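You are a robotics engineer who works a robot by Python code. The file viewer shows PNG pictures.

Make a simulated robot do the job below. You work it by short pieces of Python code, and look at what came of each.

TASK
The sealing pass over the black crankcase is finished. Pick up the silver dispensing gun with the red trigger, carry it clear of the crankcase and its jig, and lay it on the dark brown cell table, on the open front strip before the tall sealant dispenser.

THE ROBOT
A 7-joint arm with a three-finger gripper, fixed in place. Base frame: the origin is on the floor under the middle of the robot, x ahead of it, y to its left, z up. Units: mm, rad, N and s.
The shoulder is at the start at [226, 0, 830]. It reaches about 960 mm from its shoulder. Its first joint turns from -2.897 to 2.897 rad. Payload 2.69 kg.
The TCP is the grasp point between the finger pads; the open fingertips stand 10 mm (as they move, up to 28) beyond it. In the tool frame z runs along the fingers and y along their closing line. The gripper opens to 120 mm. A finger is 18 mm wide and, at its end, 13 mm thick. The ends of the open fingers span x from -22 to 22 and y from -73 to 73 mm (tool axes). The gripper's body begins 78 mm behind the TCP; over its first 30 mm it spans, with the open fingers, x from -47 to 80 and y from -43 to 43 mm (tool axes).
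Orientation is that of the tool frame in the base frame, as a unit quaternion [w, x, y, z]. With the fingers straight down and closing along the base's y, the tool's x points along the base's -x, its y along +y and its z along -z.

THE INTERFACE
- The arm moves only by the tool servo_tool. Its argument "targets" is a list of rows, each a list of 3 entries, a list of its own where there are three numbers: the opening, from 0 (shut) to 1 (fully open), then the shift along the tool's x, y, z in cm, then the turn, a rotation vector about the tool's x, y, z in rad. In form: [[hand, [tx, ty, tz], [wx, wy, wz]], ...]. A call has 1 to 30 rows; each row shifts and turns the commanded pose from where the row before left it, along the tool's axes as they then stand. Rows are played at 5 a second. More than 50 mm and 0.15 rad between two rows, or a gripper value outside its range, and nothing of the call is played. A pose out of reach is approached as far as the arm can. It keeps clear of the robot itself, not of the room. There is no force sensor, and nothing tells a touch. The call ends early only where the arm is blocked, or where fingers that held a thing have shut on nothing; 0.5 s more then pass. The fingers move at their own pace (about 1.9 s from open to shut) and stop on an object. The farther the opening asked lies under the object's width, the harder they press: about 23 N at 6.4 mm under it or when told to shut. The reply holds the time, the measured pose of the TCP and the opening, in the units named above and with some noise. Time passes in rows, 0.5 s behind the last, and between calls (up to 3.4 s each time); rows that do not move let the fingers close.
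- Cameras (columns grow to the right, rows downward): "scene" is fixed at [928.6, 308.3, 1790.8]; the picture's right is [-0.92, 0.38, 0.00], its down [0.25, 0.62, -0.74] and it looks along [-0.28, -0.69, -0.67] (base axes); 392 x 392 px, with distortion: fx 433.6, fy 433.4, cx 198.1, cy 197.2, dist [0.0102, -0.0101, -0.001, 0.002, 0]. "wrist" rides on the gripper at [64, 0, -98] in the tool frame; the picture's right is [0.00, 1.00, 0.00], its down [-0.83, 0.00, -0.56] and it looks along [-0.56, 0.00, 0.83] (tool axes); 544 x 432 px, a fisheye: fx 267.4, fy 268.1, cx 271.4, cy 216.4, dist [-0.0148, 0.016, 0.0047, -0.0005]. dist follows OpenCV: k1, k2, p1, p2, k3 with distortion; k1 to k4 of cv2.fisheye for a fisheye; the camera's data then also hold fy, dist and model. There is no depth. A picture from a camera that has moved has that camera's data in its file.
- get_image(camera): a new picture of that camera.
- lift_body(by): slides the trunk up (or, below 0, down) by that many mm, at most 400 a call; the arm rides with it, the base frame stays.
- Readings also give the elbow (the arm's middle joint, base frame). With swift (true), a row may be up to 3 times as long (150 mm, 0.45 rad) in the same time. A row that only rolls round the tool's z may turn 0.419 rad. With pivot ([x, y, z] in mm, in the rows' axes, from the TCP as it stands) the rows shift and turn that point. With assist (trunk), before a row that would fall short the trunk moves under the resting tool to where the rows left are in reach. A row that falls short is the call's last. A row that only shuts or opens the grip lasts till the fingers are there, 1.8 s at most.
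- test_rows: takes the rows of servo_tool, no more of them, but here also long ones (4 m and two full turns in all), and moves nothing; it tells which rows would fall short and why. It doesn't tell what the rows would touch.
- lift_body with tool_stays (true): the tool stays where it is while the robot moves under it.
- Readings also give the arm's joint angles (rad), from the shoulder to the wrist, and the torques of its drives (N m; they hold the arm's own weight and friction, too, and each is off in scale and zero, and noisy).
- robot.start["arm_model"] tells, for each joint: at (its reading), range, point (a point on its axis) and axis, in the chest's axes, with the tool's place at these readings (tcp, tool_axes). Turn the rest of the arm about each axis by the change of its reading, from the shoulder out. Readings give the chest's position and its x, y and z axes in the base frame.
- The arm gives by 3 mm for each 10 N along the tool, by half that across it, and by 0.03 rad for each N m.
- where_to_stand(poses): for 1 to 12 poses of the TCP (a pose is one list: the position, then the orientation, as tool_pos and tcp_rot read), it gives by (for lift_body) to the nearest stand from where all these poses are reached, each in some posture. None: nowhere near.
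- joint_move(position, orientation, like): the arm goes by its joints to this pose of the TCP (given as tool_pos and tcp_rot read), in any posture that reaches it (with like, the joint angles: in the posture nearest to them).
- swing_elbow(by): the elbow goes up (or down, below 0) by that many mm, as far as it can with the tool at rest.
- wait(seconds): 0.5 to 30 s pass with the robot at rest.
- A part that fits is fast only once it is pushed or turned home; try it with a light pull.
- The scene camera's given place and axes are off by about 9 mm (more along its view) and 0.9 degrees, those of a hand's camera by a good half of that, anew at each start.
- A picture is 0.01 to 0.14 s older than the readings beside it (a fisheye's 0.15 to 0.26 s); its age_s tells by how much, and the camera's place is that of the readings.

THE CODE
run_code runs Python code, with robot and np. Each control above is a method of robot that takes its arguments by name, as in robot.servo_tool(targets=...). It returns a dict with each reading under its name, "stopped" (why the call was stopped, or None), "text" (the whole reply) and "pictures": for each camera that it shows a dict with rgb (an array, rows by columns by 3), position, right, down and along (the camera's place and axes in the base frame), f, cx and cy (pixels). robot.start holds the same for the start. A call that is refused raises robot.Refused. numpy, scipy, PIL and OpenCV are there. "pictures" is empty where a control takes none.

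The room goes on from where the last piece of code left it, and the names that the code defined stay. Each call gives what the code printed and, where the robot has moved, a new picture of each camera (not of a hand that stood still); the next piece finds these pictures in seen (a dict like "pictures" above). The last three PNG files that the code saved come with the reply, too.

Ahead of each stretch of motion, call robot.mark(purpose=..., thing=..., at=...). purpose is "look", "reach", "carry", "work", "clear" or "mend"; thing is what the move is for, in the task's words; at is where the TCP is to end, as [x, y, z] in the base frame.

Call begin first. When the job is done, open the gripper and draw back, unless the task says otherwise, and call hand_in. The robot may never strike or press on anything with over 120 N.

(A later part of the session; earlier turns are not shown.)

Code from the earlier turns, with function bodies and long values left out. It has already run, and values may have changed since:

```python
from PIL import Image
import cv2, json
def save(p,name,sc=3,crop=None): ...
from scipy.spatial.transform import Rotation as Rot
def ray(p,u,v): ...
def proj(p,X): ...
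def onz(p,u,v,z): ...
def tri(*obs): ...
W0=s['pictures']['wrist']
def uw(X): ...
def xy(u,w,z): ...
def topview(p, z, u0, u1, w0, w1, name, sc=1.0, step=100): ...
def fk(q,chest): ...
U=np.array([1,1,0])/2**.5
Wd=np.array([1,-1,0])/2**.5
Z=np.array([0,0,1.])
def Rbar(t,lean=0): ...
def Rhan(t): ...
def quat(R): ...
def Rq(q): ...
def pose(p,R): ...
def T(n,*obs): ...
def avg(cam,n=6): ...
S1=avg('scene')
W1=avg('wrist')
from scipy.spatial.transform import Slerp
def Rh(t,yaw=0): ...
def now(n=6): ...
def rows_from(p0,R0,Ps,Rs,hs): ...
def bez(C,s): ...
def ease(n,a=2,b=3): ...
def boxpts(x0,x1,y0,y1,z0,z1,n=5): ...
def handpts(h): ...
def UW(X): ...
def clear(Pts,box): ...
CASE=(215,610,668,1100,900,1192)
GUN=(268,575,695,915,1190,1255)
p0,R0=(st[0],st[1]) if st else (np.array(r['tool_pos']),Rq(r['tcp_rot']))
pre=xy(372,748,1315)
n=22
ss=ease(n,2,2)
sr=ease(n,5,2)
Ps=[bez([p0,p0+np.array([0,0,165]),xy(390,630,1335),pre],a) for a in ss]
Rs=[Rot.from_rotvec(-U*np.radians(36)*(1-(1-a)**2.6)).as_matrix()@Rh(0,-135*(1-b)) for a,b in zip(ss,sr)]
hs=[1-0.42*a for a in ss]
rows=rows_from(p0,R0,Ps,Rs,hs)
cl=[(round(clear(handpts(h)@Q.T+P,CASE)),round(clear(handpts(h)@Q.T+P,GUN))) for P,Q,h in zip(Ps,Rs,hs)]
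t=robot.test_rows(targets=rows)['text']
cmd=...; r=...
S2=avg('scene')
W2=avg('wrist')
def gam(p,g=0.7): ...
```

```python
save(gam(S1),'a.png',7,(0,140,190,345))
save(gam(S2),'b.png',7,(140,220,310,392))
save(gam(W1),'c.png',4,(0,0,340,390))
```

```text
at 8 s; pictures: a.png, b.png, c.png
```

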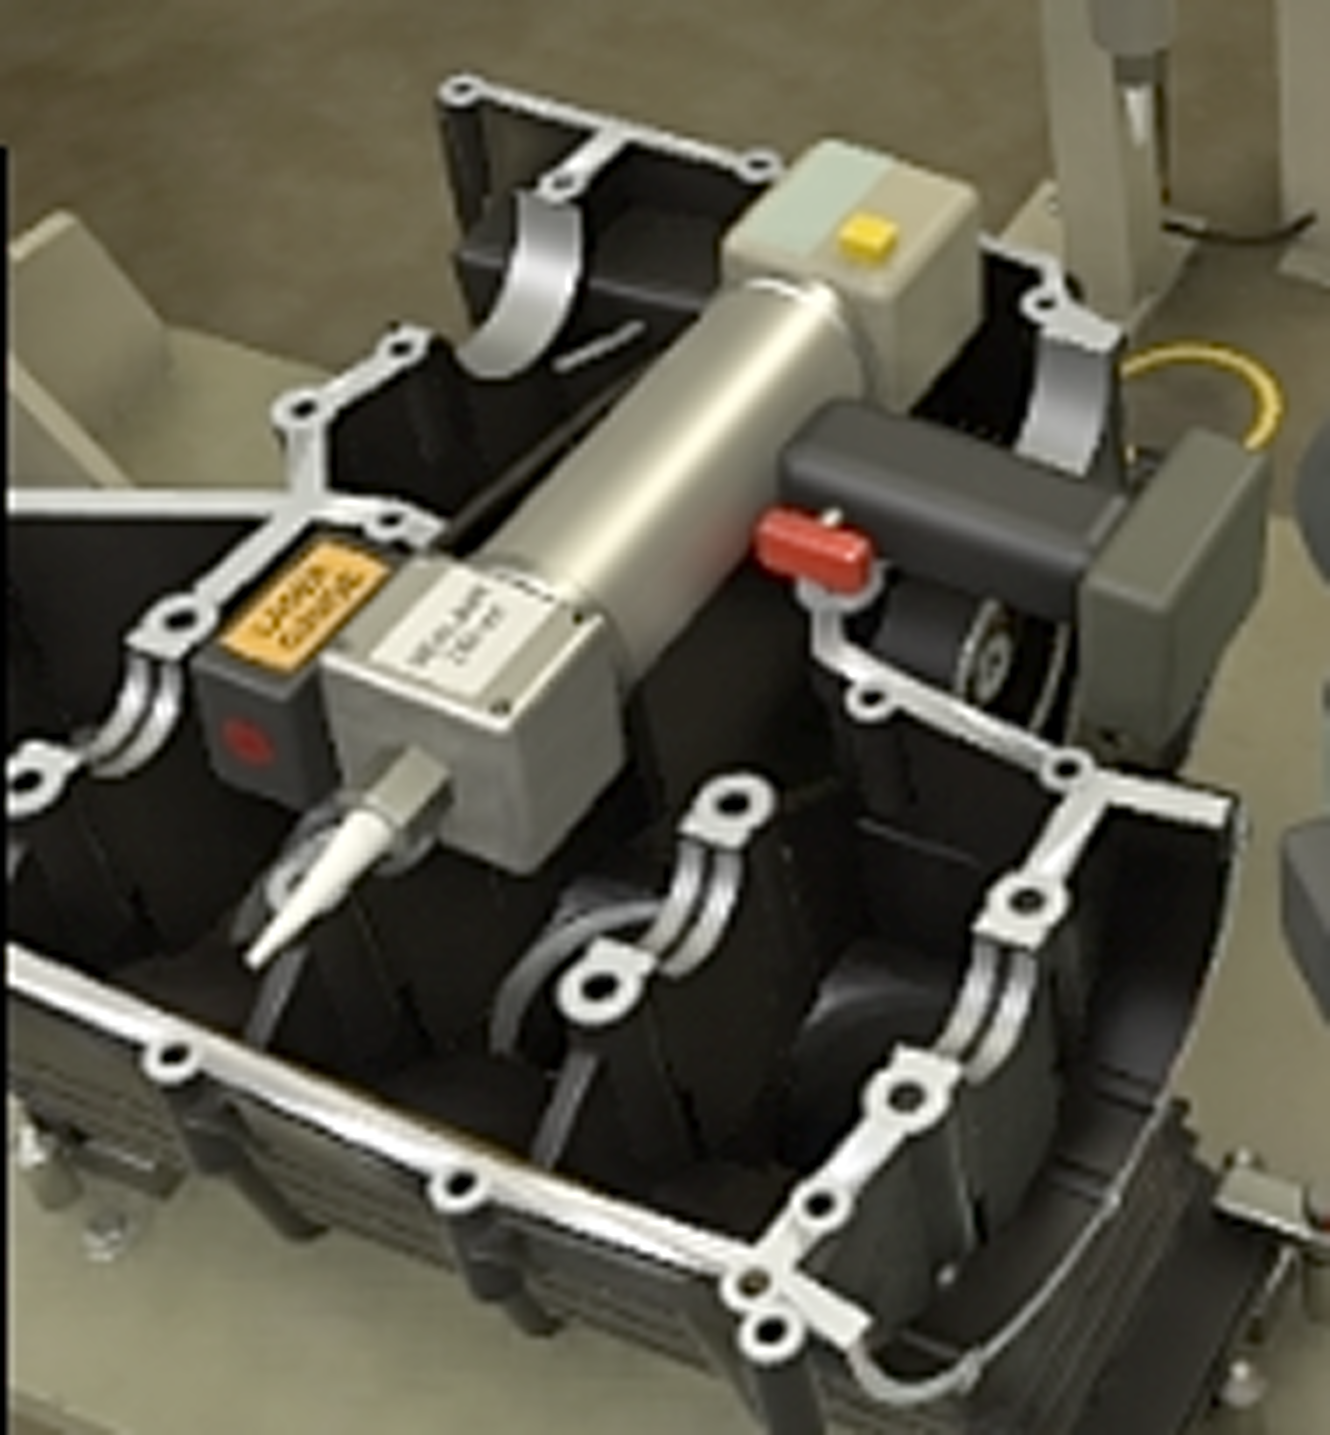

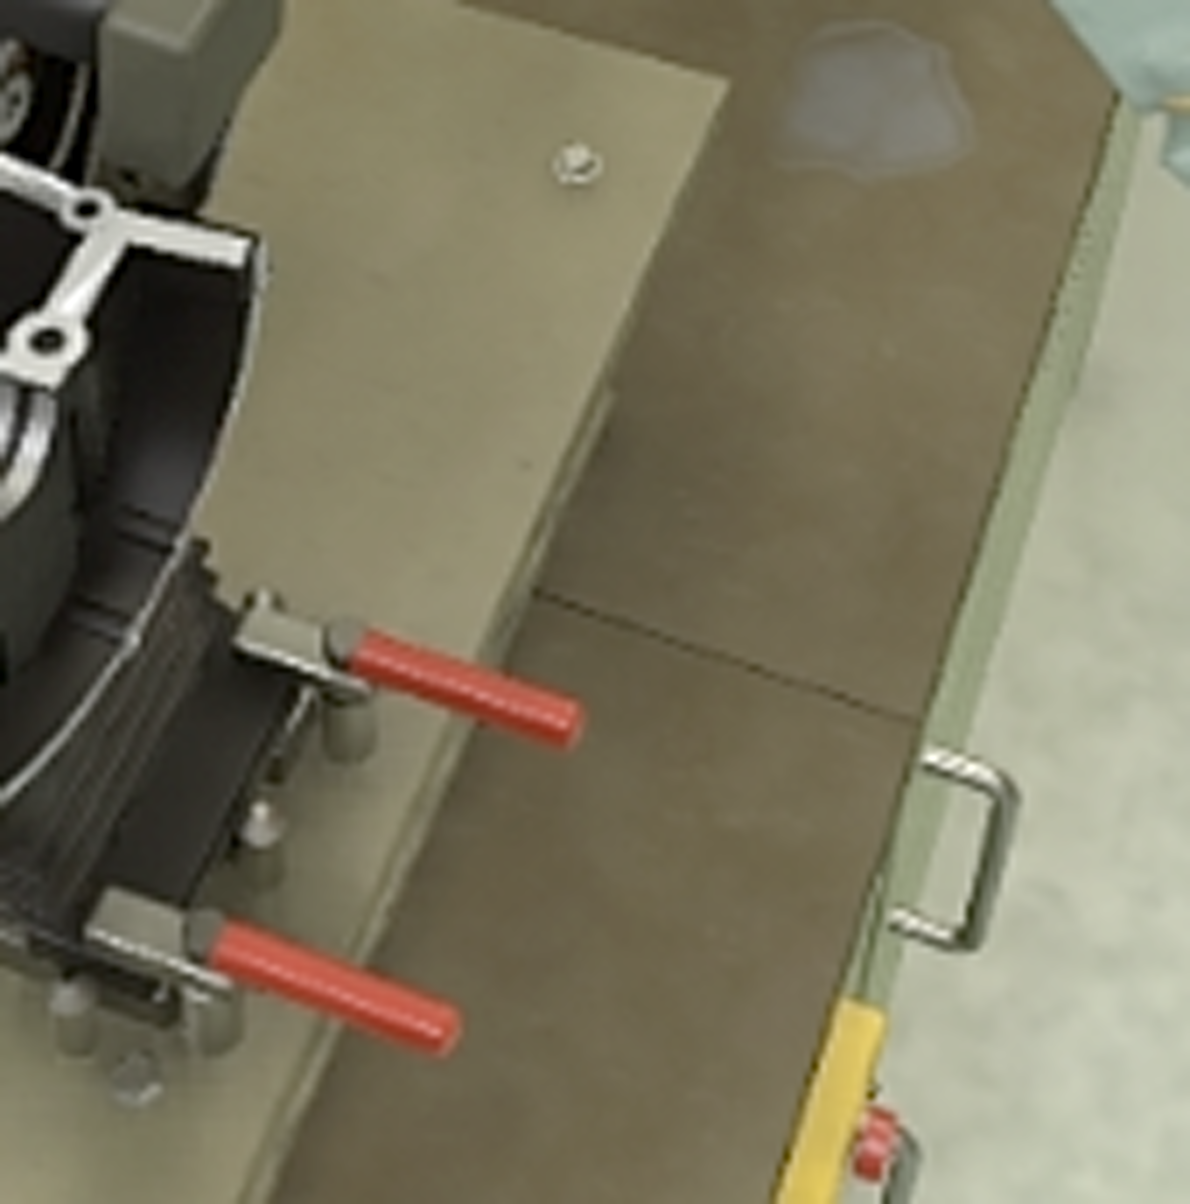

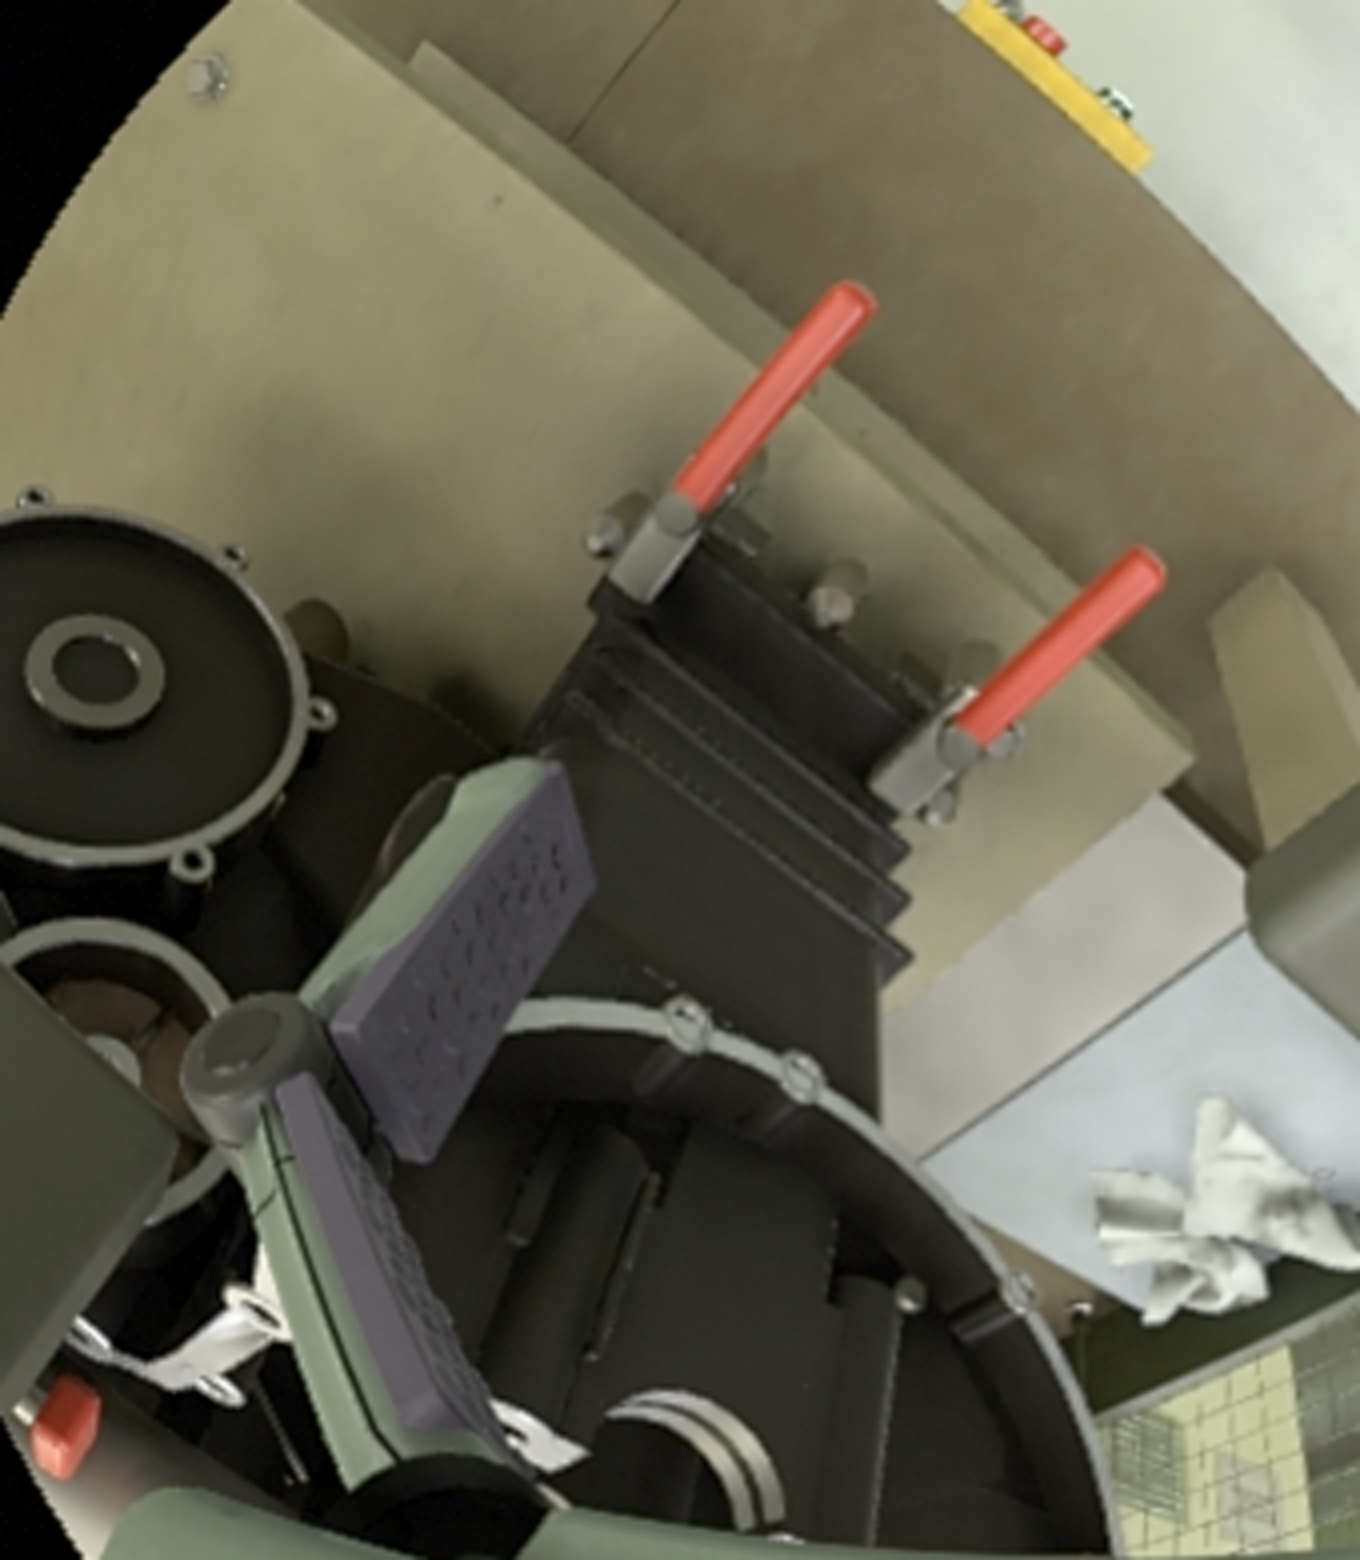

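```python
from scipy.optimize import least_squares
def px(name,x0,y0,sc): return lambda a,b,sg=0.5:(name,x0+(a+.5)/sc-.5,y0+(b+.5)/sc-.5,sg)
sa=px('S',0,140,7);sb=px('S',140,220,7);sc_=px('S',140,100,6);s3=px('S',0,0,3)
wa=px('W2',60,30,5);wb=px('W2',200,30,5);wc=px('W2',380,60,7);w1=px('W1',0,0,4);w0=px('W0',0,0,2);w0b=px('W0',100,170,4)
OBS={
'h1':[sa(733,804),wa(511,747)],'h2':[sa(600,987),wa(251,760)],'h3':[sa(870,698),wa(733,820),w1(219,1390)],
'h4':[sa(1067,768),wa(715,1142),w1(254,1311)],'h5':[sa(905,1098),wa(246,1166)],'h6':[sa(820,1204),wa(128,1138)],
'h7':[sa(753,1282),wa(51,1111)],'h8':[sa(771,1331),wa(29,1158)],'h9':[sa(459,1185),wa(50,777)],'h10':[sa(173,1057),wa(112,422)],
'h11':[sa(181,619),wa(602,19)],'h12':[sa(24,782),wa(366,67)],'h13':[sa(391,521),wa(819,95)],'h14':[sa(757,164),wb(937,182)],
'h15':[sa(1045,303),wb(884,668)],
'tip':[sa(252,965),wa(40,466)],'screw1':[sa(501,707),wa(232,498)],'screw2':[sa(579,616),wa(414,476)],
'lab1':[sa(218,640),wa(275,129)],'lab2':[sa(322,542),wa(470,97)],'lab3':[sa(392,566),wa(459,194)],'lab4':[sa(288,673),wa(257,226)],
'btn':[sa(868,232),wb(726,404)],'trig':[sa(815,548,1.5),wa(852,634,1.5),w1(65,1428,1.5)],
'bat1':[sa(1083,573,1.5),wb(128,1135,2)],'bat2':[sa(1158,607,1.5),wb(136,1286,2)],'bat3':[sa(1268,452,1.5),wb(570,1284,2)],'bat4':[sa(1197,426,1.5),wb(575,1135,2)],
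'blkbot':[sa(535,875,1),wa(348,591,1)],
'rimend':[sa(1222,824,1),wa(712,1371,1)],
'pin':[sb(260,812),w1(831,606),w0b(150,465,2)],'bolt':[sb(577,160),w1(203,76)],'speck':[sb(525,464),w1(498,200)],
'clamp1':[sb(205,928),w1(958,745),w0b(428,765,3)],'clamp2':[sb(343,636),w1(677,513)],
'hend1':[sb(452,1033,1),w1(1153,560,1),w0b(845,505,4)],'hend2':[sb(578,725,1),w1(860,292,1),wb(250,1444,1)],
'ball':[sa(947,1275),w1(909,1295)],
'tb_post1':[w0b(962,70,1),w1(1273,566,1)],'tb_post2':[w0b(864,148,1),w1(1208,622,1)],
'basecorner':[sb(612,388,1),w1(424,40)],
'yel1':[sb(885,1008),wb(456,1440,1)],'yel2':[w0(596,57,1),w1(1153,153)],
'ctl1':[sc_(255,207),wc(903,556)],'ctl2':[sc_(347,224),wc(920,699)],'ctl3':[sc_(426,105),wc(1097,733)],'ctl4':[sc_(345,90),wc(1085,604)],
'foot1':[sc_(257,469),wc(589,659)],'foot2':[sc_(325,490),wc(604,768)],
'dplate1':[sc_(57,395),wc(370,329)],'dplate2':[sc_(187,451,1),wc(609,566,1)],'dtip':[sc_(137,363,1),wc(628,495,1)],
'cuptop':[sc_(500,290),wc(909,894)],'tb_fence1':[sc_(1022,352,1),wc(972,1505,1)],'tb_fence2':[sc_(1092,368,1),wc(968,1590,1)],
}
CAM={'S':S1,'W0':W0,'W1':W1,'W2':W2}
def adj(p,d):
    q=dict(p);M=np.stack([p['right'],p['down'],p['along']],1)
    u_,_,v_=np.linalg.svd(M);M=u_@v_
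    q['position']=np.array(p['position'])+M@d[:3];M=M@Rot.from_rotvec(d[3:]).as_matrix()
    q['right'],q['down'],q['along']=M.T;return q
def BA(verbose=True):
    names=list(OBS);X0=np.array([tri(*[(CAM[o[0]],o[1],o[2]) for o in OBS[n]])[0] for n in names])
    wn=[c for c in CAM if c!='S'];m=12+6*len(wn)
    def cams(x):
        C={'S':adj(CAM['S'],x[:6])}
        for i,c in enumerate(wn):C[c]=adj(CAM[c],x[6:12]+x[12+6*i:18+6*i])
        return C
    by={c:[(i,o) for i,n in enumerate(names) for o in OBS[n] if o[0]==c] for c in CAM}
    hi=[i for i,n in enumerate(names) if n[0]=='h' and n[1].isdigit()];ti=[i for i,n in enumerate(names) if n.startswith('tb_')]
    def f(x):
        C=cams(x);X=x[m:].reshape(-1,3);res=[]
        for c,l in by.items():
            a=np.array([o[1:] for _,o in l]);res.append(((proj(C[c],X[[i for i,_ in l]])-a[:,:2])/a[:,2:]).ravel())
        res+= [x[:3]/[5,5,9],x[3:6]/0.01,x[6:9]/3,x[9:12]/0.006,(x[12:m].reshape(-1,6)/[.6,.6,.6,.002,.002,.002]).ravel(),(X[hi,2]-X[hi,2].mean())/0.4,(X[ti,2]-X[ti,2].mean())/1]
        return np.concatenate(res)
    sol=least_squares(f,np.r_[np.zeros(m),X0.ravel()],loss='soft_l1',f_scale=2,x_scale='jac')
    sd=np.sqrt(np.diag(np.linalg.pinv(sol.jac.T@sol.jac)))
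    X=sol.x[m:].reshape(-1,3);C=cams(sol.x)
    print('scene',sol.x[:6],'wrist',sol.x[6:12],'sd',sd[6:12],'cost',sol.cost)
    if verbose:
        for i,n in enumerate(names): print(n,uw(X[i]),sd[m+3*i:m+3*i+3].round(1),[round(float(np.linalg.norm(proj(C[o[0]],X[i])[0]-o[1:3])),1) for o in OBS[n]])
    return dict(zip(names,X)),C,sol.x
PT,C,xb=BA()
```

```text
scene [ 1.35   1.751  2.929 -0.005  0.002  0.006] wrist [ 2.068  0.124 -0.193 -0.006 -0.003 -0.002] sd [0.99  1.519 2.611 0.003 0.003 0.004] cost 71.39411976197368
h1 [ 473.5  783.7 1195.2] [1.4 1.1 2.8] [0.2, 0.1]
h2 [ 535.   783.3 1195.2] [1.5 1.1 2.8] [0.1, 0.1]
h3 [ 429.5  769.2 1195.2] [1.3 1.2 2.8] [0.3, 1.2, 0.9]
h4 [ 430.4  710.8 1195.4] [1.1 1.  2.8] [0.3, 0.9, 0.6]
h5 [ 534.9  700.4 1195.2] [1.3 1.  2.8] [0.2, 0.2]
h6 [ 567.5  704.  1195.3] [1.4 1.  2.8] [0.0, 0.0]
h7 [ 590.8  708.1 1195.4] [1.5 1.  2.8] [0.4, 0.4]
h8 [ 599.4  697.3 1195.3] [1.5 1.1 2.8] [0.2, 0.1]
h9 [ 594.2  782.2 1195.3] [1.7 1.1 2.8] [0.0, 0.0]
h10 [ 589.9  865.9 1195.2] [2.  1.4 2.9] [0.4, 0.2]
h11 [ 474.6  956.5 1195.4] [2.1 1.8 2.9] [0.3, 0.3]
h12 [ 536.4  955.2 1195.3] [2.2 1.7 2.9] [0.3, 0.2]
h13 [ 421.3  926.7 1195.3] [1.9 1.7 2.9] [0.2, 0.1]
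h14 [ 242.6  915.5 1195.3] [1.9 2.4 2.9] [0.3, 0.2]
h15 [ 268.6  800.4 1195.3] [1.5 1.8 2.9] [0.1, 0.0]
tip [ 578.5  841.9 1227.9] [1.9 1.3 2.9] [0.3, 0.2]
screw1 [ 506.3  818.  1250.9] [1.6 1.2 2.8] [0.1, 0.0]
screw2 [ 472.   819.  1248.1] [1.6 1.2 2.9] [0.4, 0.2]
lab1 [ 514.4  893.8 1251.4] [2.  1.5 2.9] [0.1, 0.1]
lab2 [ 474.5  894.4 1248.2] [1.9 1.5 2.9] [0.0, 0.0]
lab3 [ 473.6  874.  1246.2] [1.8 1.4 2.9] [0.2, 0.1]
lab4 [ 514.9  873.7 1248.5] [1.9 1.4 2.9] [0.1, 0.0]
btn [ 313.9  828.  1248.2] [1.5 2.1 3.4] [0.1, 0.0]
trig [ 403.8  798.1 1215.2] [1.7 1.7 3.1] [0.7, 0.3, 0.3]
bat1 [ 403.   717.5 1237.4] [1.7 1.7 4.3] [0.3, 0.2]
bat2 [ 402.8  694.5 1234.4] [1.7 1.8 4.3] [0.8, 0.6]
bat3 [ 336.4  694.2 1230.6] [2.1 1.9 4.9] [0.6, 0.4]
bat4 [ 335.9  717.2 1230.8] [2.  2.  5.2] [0.3, 0.2]
blkbot [ 513.   816.8 1196.6] [2.  1.4 3.4] [0.2, 0.1]
rimend [ 433.1  666.9 1194.9] [1.3 1.3 3.5] [0.4, 0.2]
pin [454.  659.1 969.4] [1.4 1.2 3.5] [0.9, 0.5, 0.9]
bolt [150.9 670.  940. ] [ 4.4 10.3 11.9] [0.1, 0.1]
speck [284.7 640.2 937.8] [1.7 4.5 7.9] [0.1, 0.1]
clamp1 [504.3 654.4 994.1] [1.4 1.  3.4] [0.4, 0.2, 1.1]
clamp2 [404.1 655.1 995.1] [1.3 1.6 4.3] [0.1, 0.1]
hend1 [504.5 580.6 988.1] [1.7 1.3 3.7] [0.5, 0.3, 1.3]
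hend2 [403.6 580.6 992.1] [1.4 1.4 4.7] [0.5, 0.4, 0.4]
ball [ 541.5  692.7 1133.8] [1.5 0.9 3. ] [0.1, 0.1]
tb_post1 [614.6 583.2 741.6] [3.9 2.7 8.4] [0.4, 0.5]
tb_post2 [614.8 627.7 741.6] [4.5 2.2 8.4] [0.3, 0.5]
basecorner [111.7 661.6 759.2] [11.3 24.9 38.5] [0.3, 0.0]
yel1 [310.9 484.1 719.6] [3.1 2.7 7.2] [0.0, 0.1]
yel2 [425.7 484.1 715.1] [ 3.8  3.2 39.4] [0.2, 0.1]
ctl1 [-276.8  972.5  935. ] [11.  24.6 18.8] [0.4, 0.4]
ctl2 [-271.4  913.4  939.4] [ 9.1 17.  13.7] [0.2, 0.2]
ctl3 [-392.1  911.6  948.2] [10.5 17.9 12.8] [0.4, 0.3]
ctl4 [-404.5  969.3  941.2] [12.1 23.7 16.2] [0.3, 0.3]
foot1 [-251.5  967.9  755.2] [ 8.1 18.  17.9] [0.5, 0.5]
foot2 [-242.8  915.4  764.1] [ 7.6 14.6 15.1] [0.4, 0.3]
dplate1 [ 110.5  929.1 1089.3] [2.6 8.  7.8] [13.4, 0.8]
dplate2 [-313.9 1039.   705.2] [18.  46.9 44.2] [1.7, 1.4]
dtip [-124.7  975.7  926.8] [10.8 30.8 27.6] [0.1, 0.1]
cuptop [-385.9  857.8  831.9] [ 9.7 15.  13.3] [0.1, 0.1]
tb_fence1 [-566.2  552.7  741.7] [9.5 9.5 8.4] [0.6, 0.5]
tb_fence2 [-568.   506.4  741.7] [9.8 9.3 8.4] [0.5, 0.6]
at 8 s; pictures: none, as the robot has not moved
```

```python
for k_ in ('dplate1','dplate2'):OBS.pop(k_)
PT,C,xb=BA(False)
for n in ('h1','trig','screw1','bat2','tb_post1','cuptop','dtip','foot2'):print(n,uw(PT[n]))
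save(gam(S1,0.6),'a.png',14,(98,152,188,258))
save(gam(S1,0.6),'b.png',14,(22,195,112,285))
save(gam(W1,0.6),'c.png',9,(0,225,110,390))
```

```text
scene [ 0.918  1.489  2.721 -0.006  0.003  0.006] wrist [ 2.048 -0.054 -0.218 -0.006 -0.003 -0.002] sd [0.991 1.522 2.61  0.003 0.003 0.004] cost 18.326139908520418
h1 [ 473.5  783.8 1195.2]
trig [ 403.8  798.3 1215.1]
screw1 [ 506.3  818.1 1250.9]
bat2 [ 402.8  694.6 1234.3]
tb_post1 [615.2 583.2 740.1]
cuptop [-391.9  859.1  827.5]
dtip [-129.1  977.9  922.7]
foot2 [-247.4  916.9  759.7]
at 8 s; pictures: a.png, b.png, c.png
```

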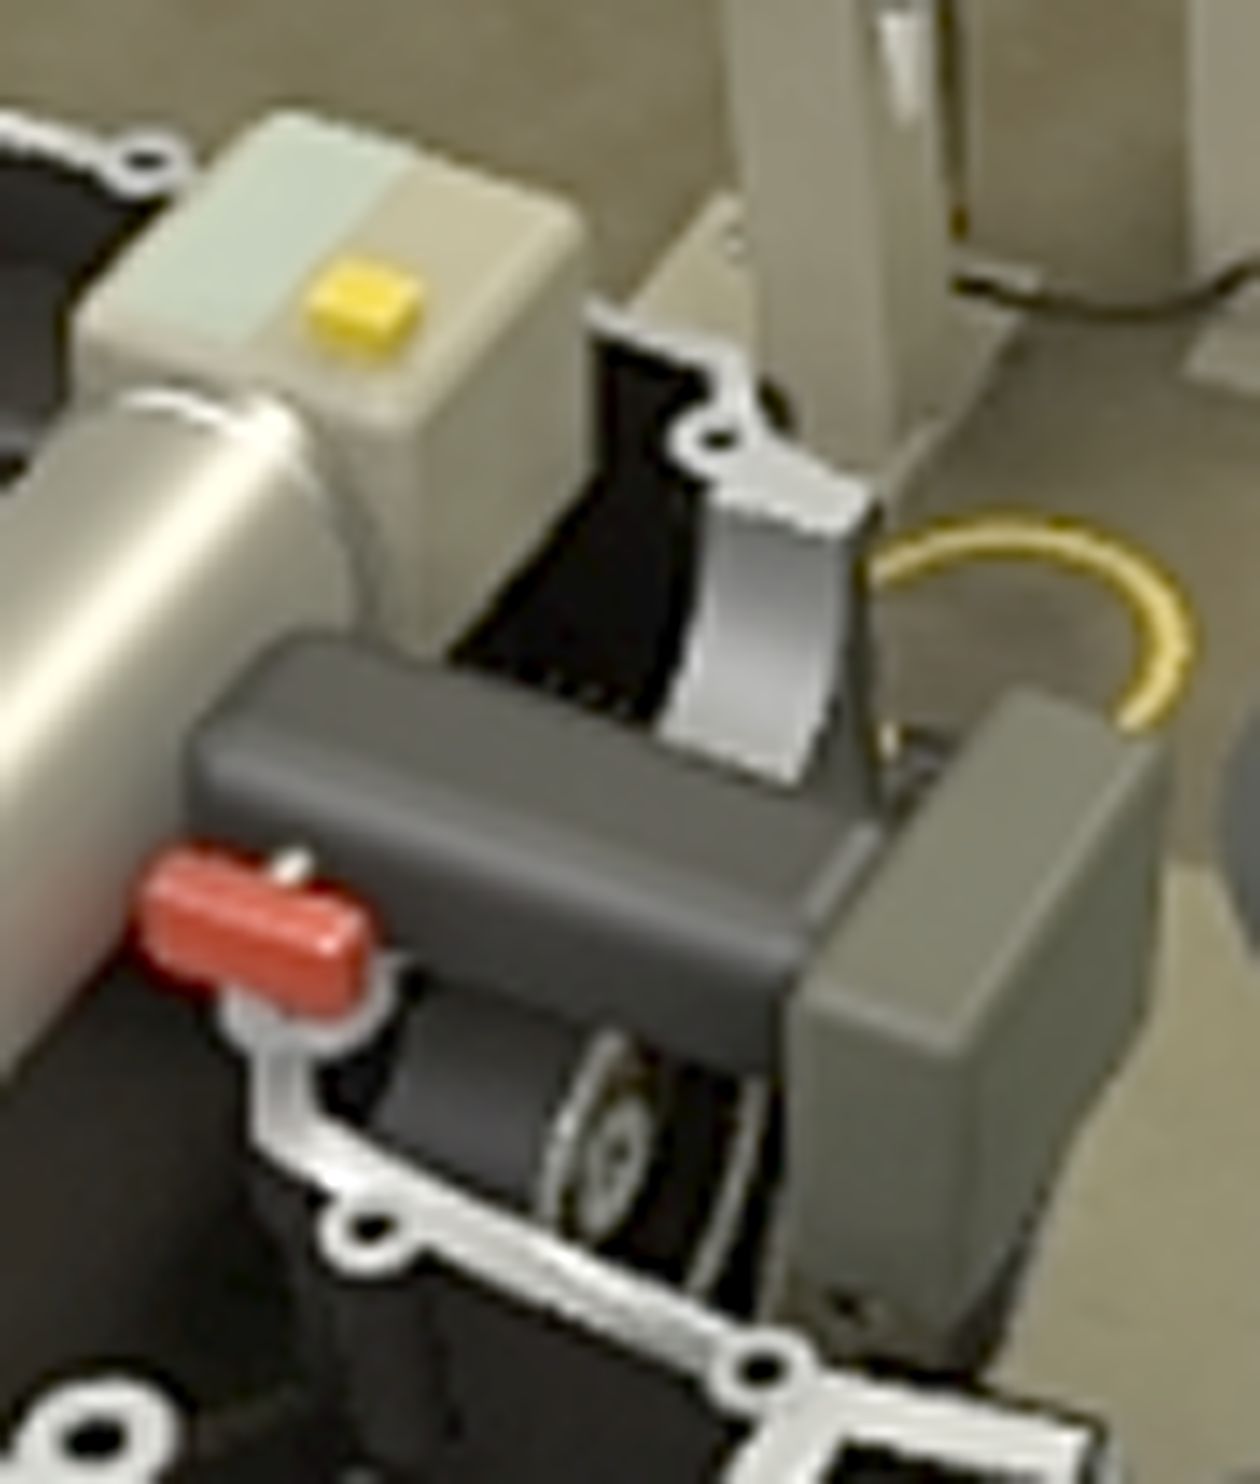

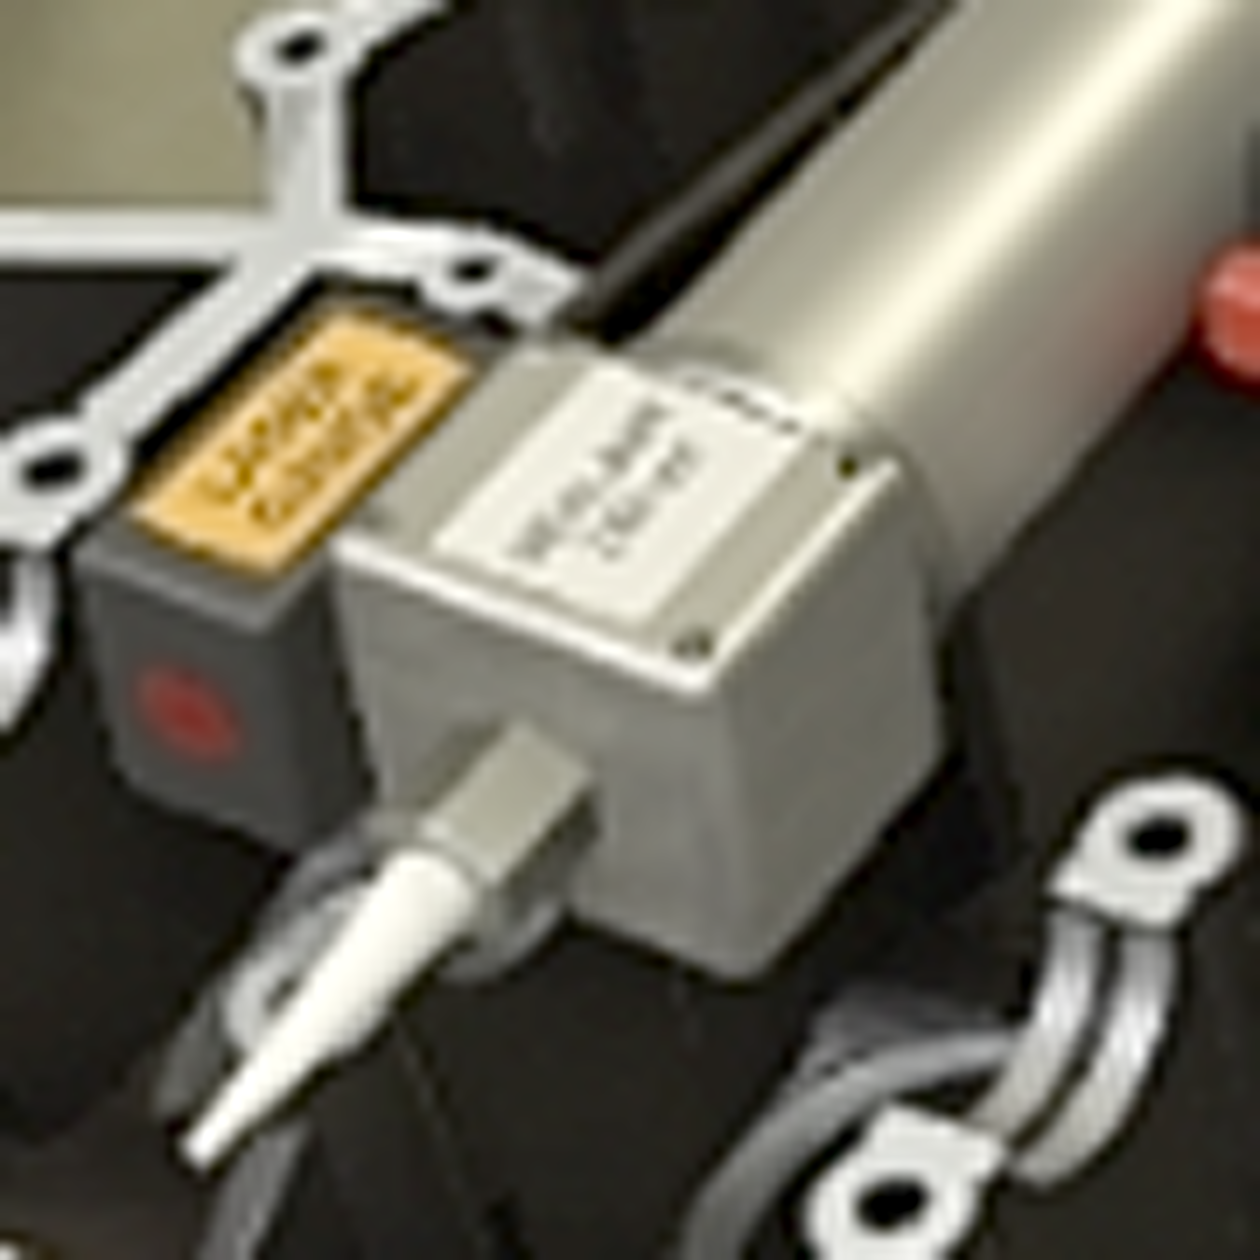

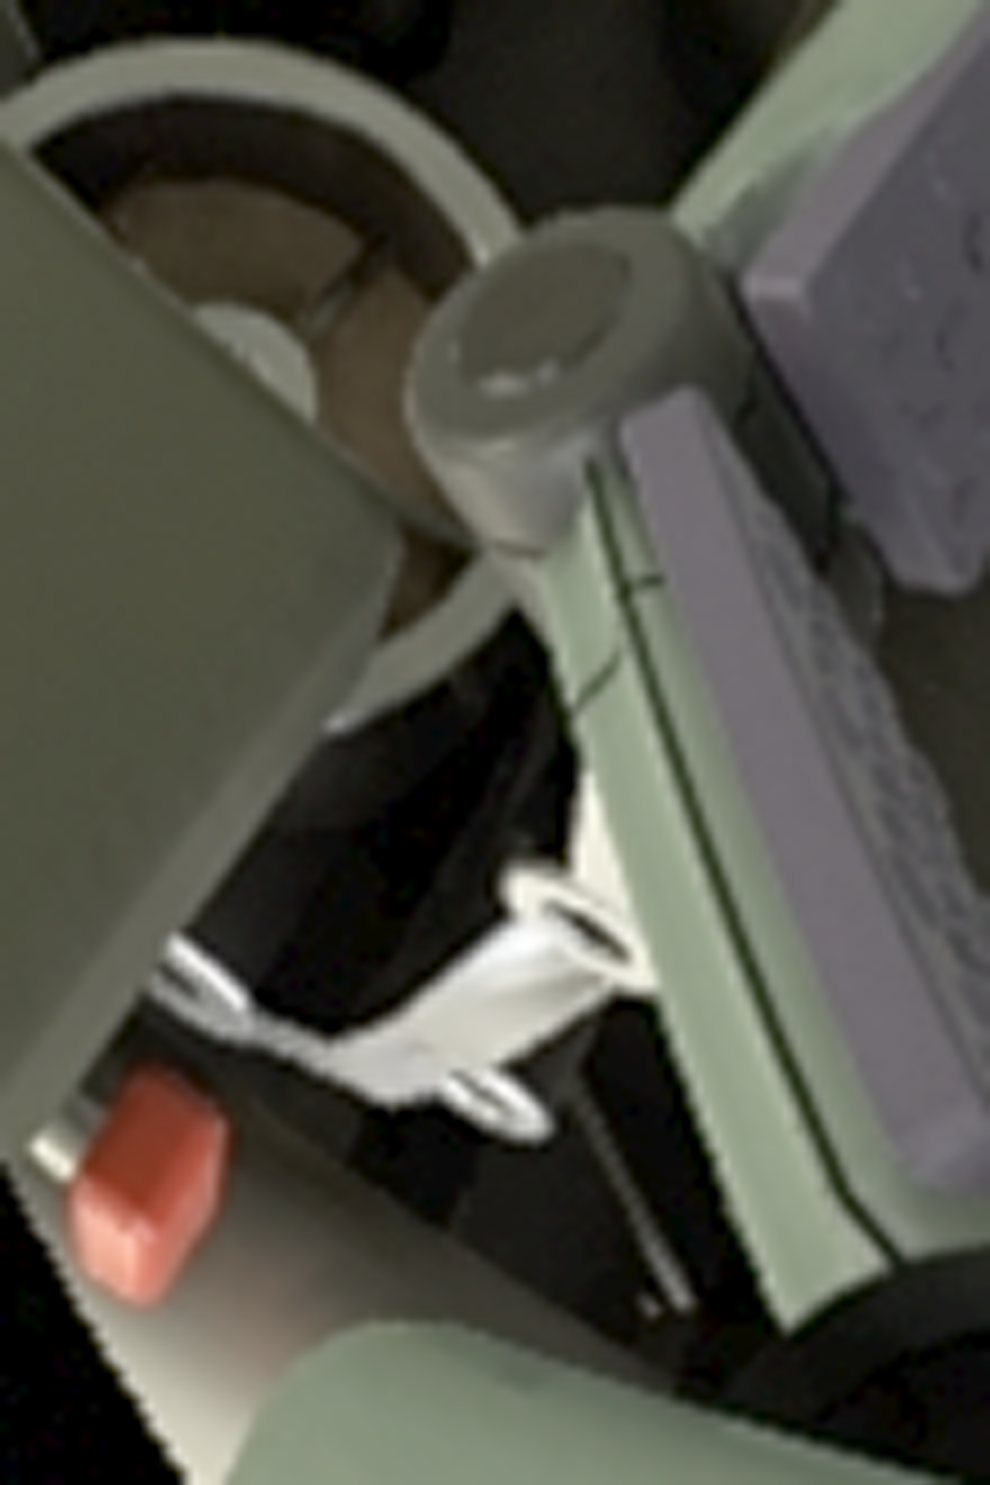

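```python
ga=px('S',98,152,14);gb=px('S',22,195,14);gc=px('W1',0,225,9)
def L(f,*pts):return [f(*p) for p in pts]
SIL={'rear':L(ga,(130,255),(230,145),(400,140),(520,185),(592,400),(520,575),(470,635),(72,370))+L(wb,(780,212),(700,201),(880,227),(946,420),(895,556),(700,577),(620,573),(800,581)),
'handle':L(ga,(450,663),(650,735),(820,795),(480,990),(680,1050))+L(wa,(930,700),(933,1000),(1161,600),(1160,1000),(1050,492),(1050,1100)),
'batt':L(ga,(950,768),(1075,705),(1163,850),(1152,970),(1100,1100),(788,1100))+L(gc,(100,218),(250,370),(350,470),(360,665),(260,830),(110,1025))+L(wa,(826,1200),(1000,1292),(900,1082),(845,1108))+L(wb,(576,1210),(480,1082),(540,1110),(450,1291)),
'trig':L(ga,(240,862),(350,895),(378,950),(290,1010),(180,975),(135,915),(160,865))+L(gc,(120,1105),(190,1080),(228,1150),(190,1255),(100,1280),(70,1210))+L(wa,(817,630),(852,535),(888,570),(852,732)),
'front':L(gb,(362,720),(650,948),(850,872),(928,660),(580,342))+L(wa,(240,350),(280,556),(450,582),(400,587)),
'barrel':L(gb,(700,285),(900,70),(1020,535),(1150,385))+L(ga,(30,460),(50,1030))+L(wa,(700,238),(1000,231),(700,529),(900,524))+L(wb,(500,234),(500,530))}
RR=dict(rear=4,handle=7,batt=3.5,trig=2.5,front=2.5)
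P0=dict(rear=[-100,-42,-28,28,27],handle=[-17,17,-128,-22,16],batt=[-38,32,-148,-123,27],trig=[25,35,-58,-28,8],front=[94,136,-28,28,27])
B=np.stack([U,Wd,Z],1)
def raybox(o,d,lo,hi):
    t=np.linspace(-120,120,961)+((lo+hi)/2-o)@d;X=o+t[:,None]*d
    q=np.maximum(lo-X,X-hi);return (np.linalg.norm(np.maximum(q,0),axis=1)+np.minimum(q.max(1),0)).min()
def fg(x):
    O=xy(373,x[0],x[1]);G=Rot.from_rotvec(B@x[2:5]).as_matrix()@B;res=[]
    for i,(n,p_) in enumerate(P0.items()):
        p=x[6+5*i:11+5*i];r_=RR[n];lo=np.array([p[0],p[2],-p[4]])+r_;hi=np.array([p[1],p[3],p[4]])-r_
        for c,a,b,_ in SIL[n]:
            o,d=ray(C[c],a,b);res.append((raybox(G.T@(o-O),G.T@d,lo,hi)-r_)/0.6)
        res+=list((p-p_)/15)
        if n in('rear','front'):res.append((p[2]+p[3])/1.0)
    for c,a,b,_ in SIL['barrel']:
        o,d=ray(C[c],a,b);nn=np.cross(d,G[:,0]);res.append((abs((o-O)@nn)/np.linalg.norm(nn)-x[5])/0.6)
    res+=list((G.T@(PT['tip']-O))[1:]/1)
    for n in('screw1','screw2'):res.append(((G.T@(PT[n]-O))[2]-x[-1]-0.5)/1)
    return np.array(res)
sol=least_squares(fg,np.r_[843,1217,0,0,0,25,np.ravel(list(P0.values()))].astype(float),loss='soft_l1',diff_step=None,x_scale='jac')
x=sol.x;print(x[:2],np.degrees(x[2:5]),x[5],sol.cost)
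GP={n:x[6+5*i:11+5*i] for i,n in enumerate(P0)};print(GP)
GO=xy(373,x[0],x[1]);GG=Rot.from_rotvec(B@x[2:5]).as_matrix()@B
print(B.T@GG);print(sol.fun.round(1))
GF={n:GG.T@(PT[n]-GO) for n in ('tip','screw1','screw2','lab1','lab2','lab3','lab4','btn','trig')};print(GF)
GP['laser']=np.array([96,146,27,56,21.])
def edges(p):
    V=np.array([[a,b,c] for a in p[:2] for b in p[2:4] for c in(-p[4],p[4])])
    return [(V[i],V[j]) for i in range(8) for j in range(i) if bin(i^j).count('1')==1]
def overlay(p,O,G,name,sc,crop):
    im=cv2.resize(gam(p)[crop[1]:crop[3],crop[0]:crop[2]],None,fx=sc,fy=sc,interpolation=cv2.INTER_CUBIC)
    for n,q in GP.items():
        for a,b in edges(q):
            e=(proj(p,np.linspace(a,b,12)@G.T+O)-crop[:2]+.5)*sc-.5
            cv2.polylines(im,[e.round().astype(np.int32)],False,(0,255,255),1)
    Image.fromarray(im).save(name)
overlay(C['S'],GO,GG,'a.png',7,(20,150,195,290));overlay(C['W2'],GO,GG,'b.png',3.5,(60,30,420,310))
# finger corners in the tool frame
Rm=Rq(r['tcp_rot']);pm=np.array(r['tool_pos'])
def ontool(o_,ax,val):
    o,d=ray(C[o_[0]],o_[1],o_[2]);o=Rm.T@(o-pm);d=Rm.T@d;return (o+d*(val-o[ax])/d[ax]).round(1)
for o_ in L(wa,(692,722),(715,885),(520,1003),(572,1176)):print('single',ontool(o_,1,-34.5))
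for o_ in L(wb,(704,597),(688,760),(886,850),(835,1055),(675,842),(655,975),(808,1148),(765,1288)):print('two',ontool(o_,1,34.5))
```

```text
[ 844.625 1216.505] [-4.04   3.077  0.562] 26.370154058339132 15.44218073705235
{'rear': array([-102.693,  -43.591,  -28.094,   27.557,   27.667]), 'handle': array([ -19.523,   17.777, -123.104,  -23.222,   13.288]), 'batt': array([ -34.898,   33.788, -150.239, -124.811,   27.335]), 'trig': array([ 25.816,  36.514, -62.221, -30.352,   7.891]), 'front': array([ 96.344, 139.629, -27.694,  27.607,  28.017])}
[[ 0.999  0.008 -0.054]
 [-0.012  0.997 -0.07 ]
 [ 0.053  0.071  0.996]]
[-1.1 -0.1  1.4 -0.2  0.   0.4  0.2 -0.   0.1  0.2  0.2 -1.1  0.6 -0.1  0.1 -1.  -0.2 -0.1 -0.  -0.   0.  -0.5  0.8 -0.1 -0.6  1.1 -1.1  0.4 -0.4  0.3 -0.3
 -0.  -0.  -0.2  0.1  0.3 -0.1 -0.2 -0.1 -0.3 -0.2 -0.6  0.4  0.5  1.2 -0.  -1.2 -1.   1.1 -0.1 -0.3 -0.1  0.3  0.2  0.9 -0.4 -0.4  0.4  0.2  0.1 -0.1 -0.1
  0.   1.   2.2  0.4 -1.2 -0.4  0.7 -1.2 -1.6  0.4  0.3 -0.2 -0.3 -0.3  0.5  0.2 -0.3 -0.3  0.1  0.1 -0.3 -0.2 -0.  -0.1  0.5  0.1 -0.1  0.1 -0.5  0.1 -0.2
  0.2  0.2  0.2  0.  -0.   0.1 -0.1 -0.9 -0.6 -0.   0.7  0.3  0.7  0.4  0.1 -0.8 -0.8  1.3 -0.2 -0.2  0.4  0.4 -0.6]
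{'tip': array([205.801,  -0.233,   0.415]), 'screw1': array([135.228, -22.98 ,  28.895]), 'screw2': array([100.781, -22.44 ,  27.907]), 'lab1': array([142.398,  52.663,  23.663]), 'lab2': array([102.459,  52.677,  22.662]), 'lab3': array([101.653,  32.231,  22.081]), 'lab4': array([142.978,  32.455,  22.126]), 'btn': array([-57.092, -14.687,  35.931]), 'trig': array([ 31.201, -46.094,   0.175])}
single [ 11.2 -34.5  14.7]
single [ -7.4 -34.5  14.6]
single [ 13.7 -34.5 -33.7]
single [ -2.4 -34.5 -33.6]
two [22.1 34.5 21. ]
two [ 5.1 34.5 19.3]
two [ 24.2  34.5 -30.9]
two [  7.7  34.5 -31. ]
two [-4.8 34.5 19.9]
two [-22.   34.5  19.7]
two [ -1.2  34.5 -30.9]
two [-16.9  34.5 -31. ]
at 8 s; pictures: a.png, b.png
```

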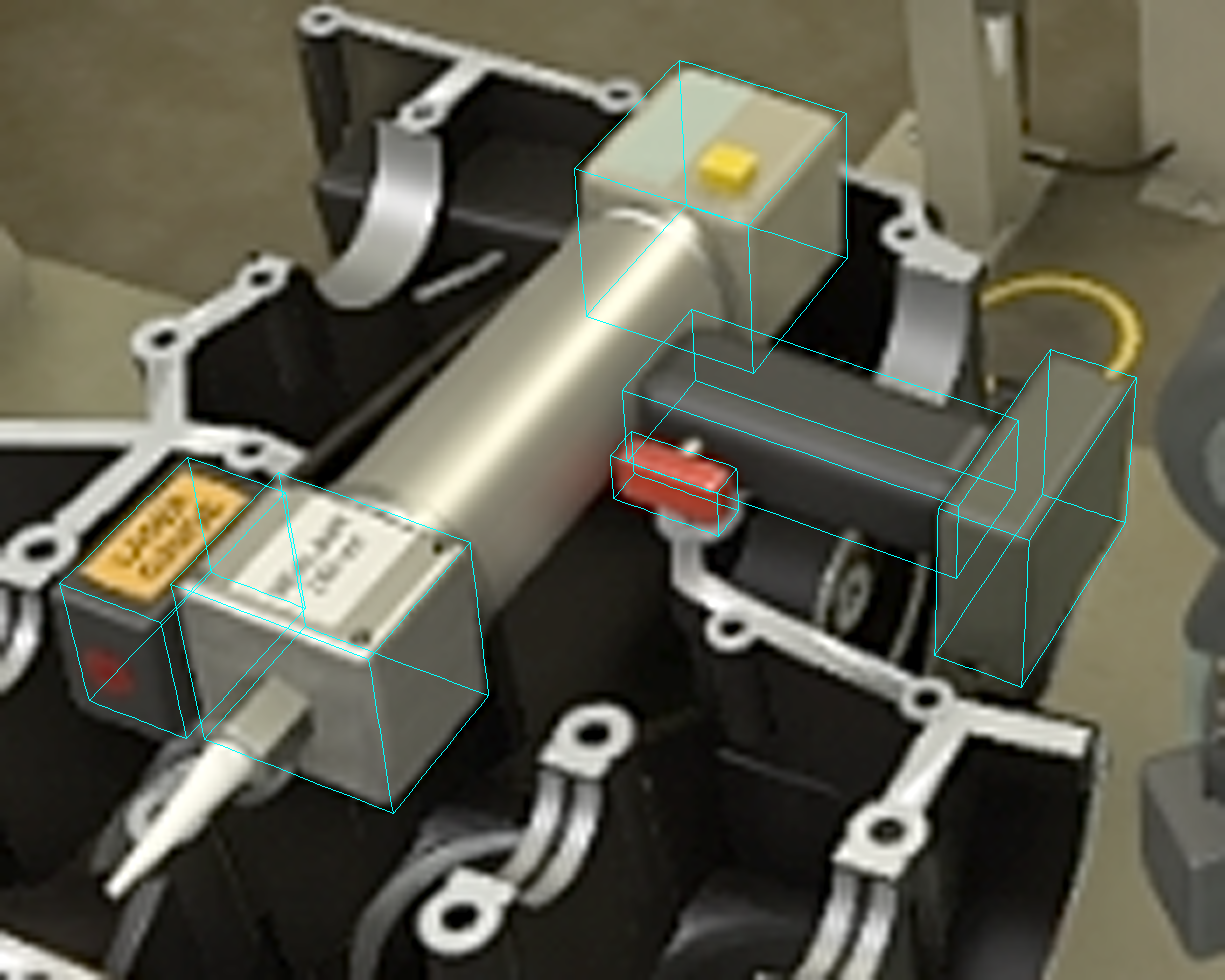

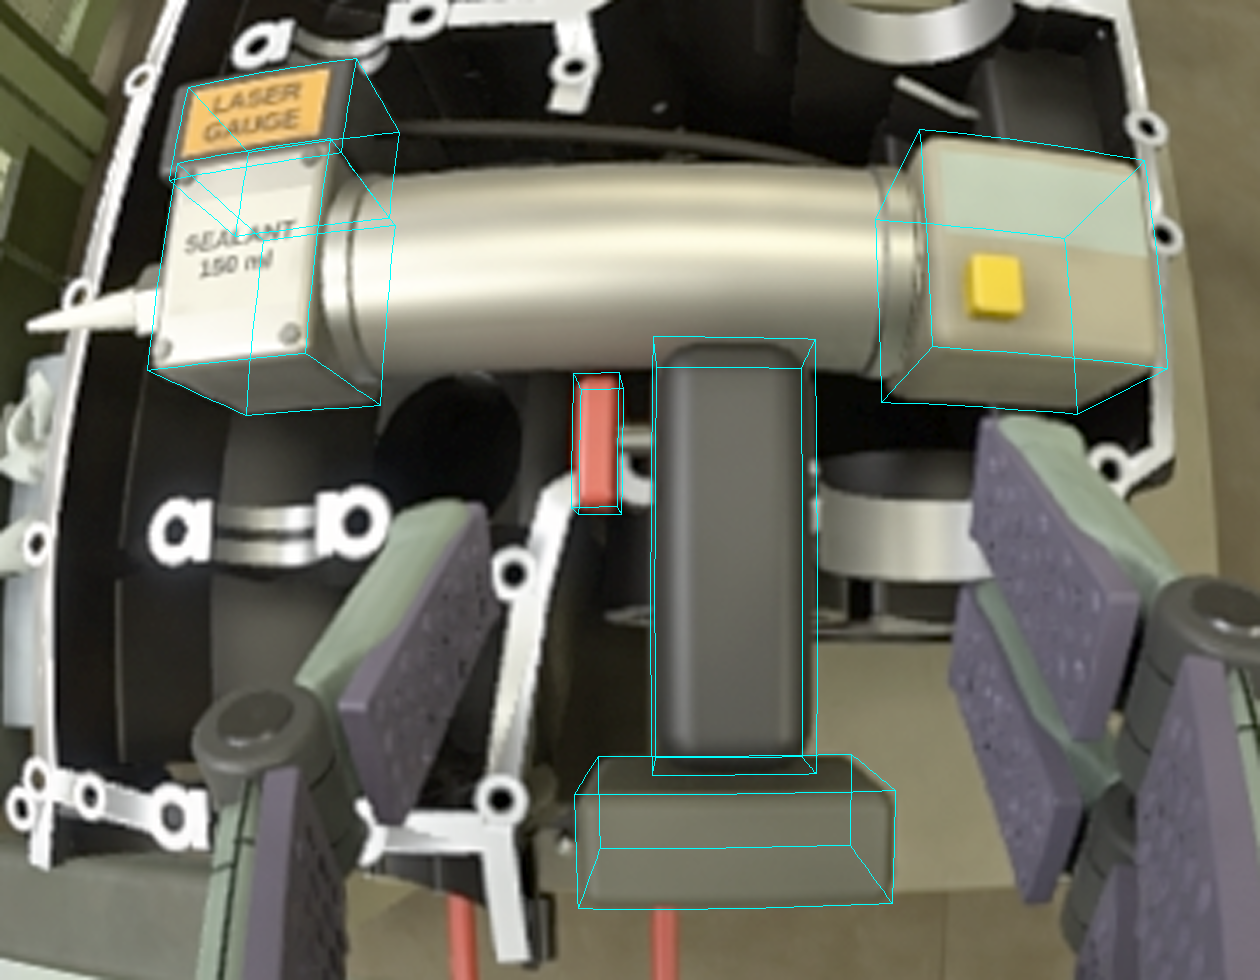

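```python
def Rgrasp(G,tau):
    t=np.radians(tau);return G@np.array([[0,np.cos(t),np.sin(t)],[-1,0,0],[0,np.sin(t),-np.cos(t)]]).T
Rg=Rgrasp(GG,28);pg=GO+GG@np.array([-0.9,-87.6,12.0])
print(uw(pg),np.linalg.det(Rg))
err=np.array(r['tool_pos'])-cmd[0];print('err',err)
def seg(p0,R0,p1,R1,h0,h1,ss):
    sl=Slerp([0,1],Rot.from_matrix([R0,R1]));ss=np.clip(ss,0,1)
    return [p0+(p1-p0)*a for a in ss],[sl(a).as_matrix() for a in ss],[h0+(h1-h0)*a for a in ss]
tgt=pg+np.array([0,0,1.0])
Ps,Rs,hs=seg(cmd[0],cmd[1],tgt,Rg,cmd[2],0.5,ease(8,1,4))
rows=rows_from(cmd[0],cmd[1],Ps,Rs,hs)
t=robot.test_rows(targets=rows)['text'];print(t)
if 'every row' in t:
    robot.mark(purpose="reach",thing="silver dispensing gun",at=[float(a) for a in pg])
    r=robot.servo_tool(targets=rows);print(r['text'])
    cmd=(Ps[-1],Rs[-1],hs[-1])
    print(uw(r['tool_pos']),GG.T@(np.array(r['tool_pos'])-GO),Rot.from_matrix(Rs[-1].T@Rq(r['tcp_rot'])).as_rotvec())
    W3=avg('wrist');S3=avg('scene')
    overlay(adj(W3,xb[6:12]),GO,GG,'a.png',2.5,(0,0,544,432));save(gam(S3),'b.png',9,(80,130,220,270))
```

```text
[ 370.8  756.4 1222.2] 0.9999999999999998
err [-0.96  -0.928 -1.9  ]
every row is in reach
time: 10.1
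tool_pos: [797.4, -273.7, 1223.2]
tcp_rot: [0.081, 0.887, -0.37, 0.263]
finger_gap: 61.0
joint angles: [-0.229, 2.014, 1.04, 1.124, 1.541, 1.688, -0.225]
joint torques: [-1.24, 19.81, -8.4, -1.48, 0.1, -0.89, -0.13]
elbow: [543.2, 40.7, 1200.9]
joints allow a turn about the tool's z of: [3.142, -2.793]
trunk travel left (down, up): [-607.0, 6.0]
chest position: [126.7, -0.8, 1030.3]
chest axes: [[1.0, 0.0, 0.0], [0.0, 1.0, 0.0], [0.0, 0.0, 1.0]]
[ 370.3  757.4 1223.2] [ -1.308 -86.57   12.934] [-0.003 -0.004  0.001]
at 10 s; pictures: scene, wrist, a.png, b.png
```

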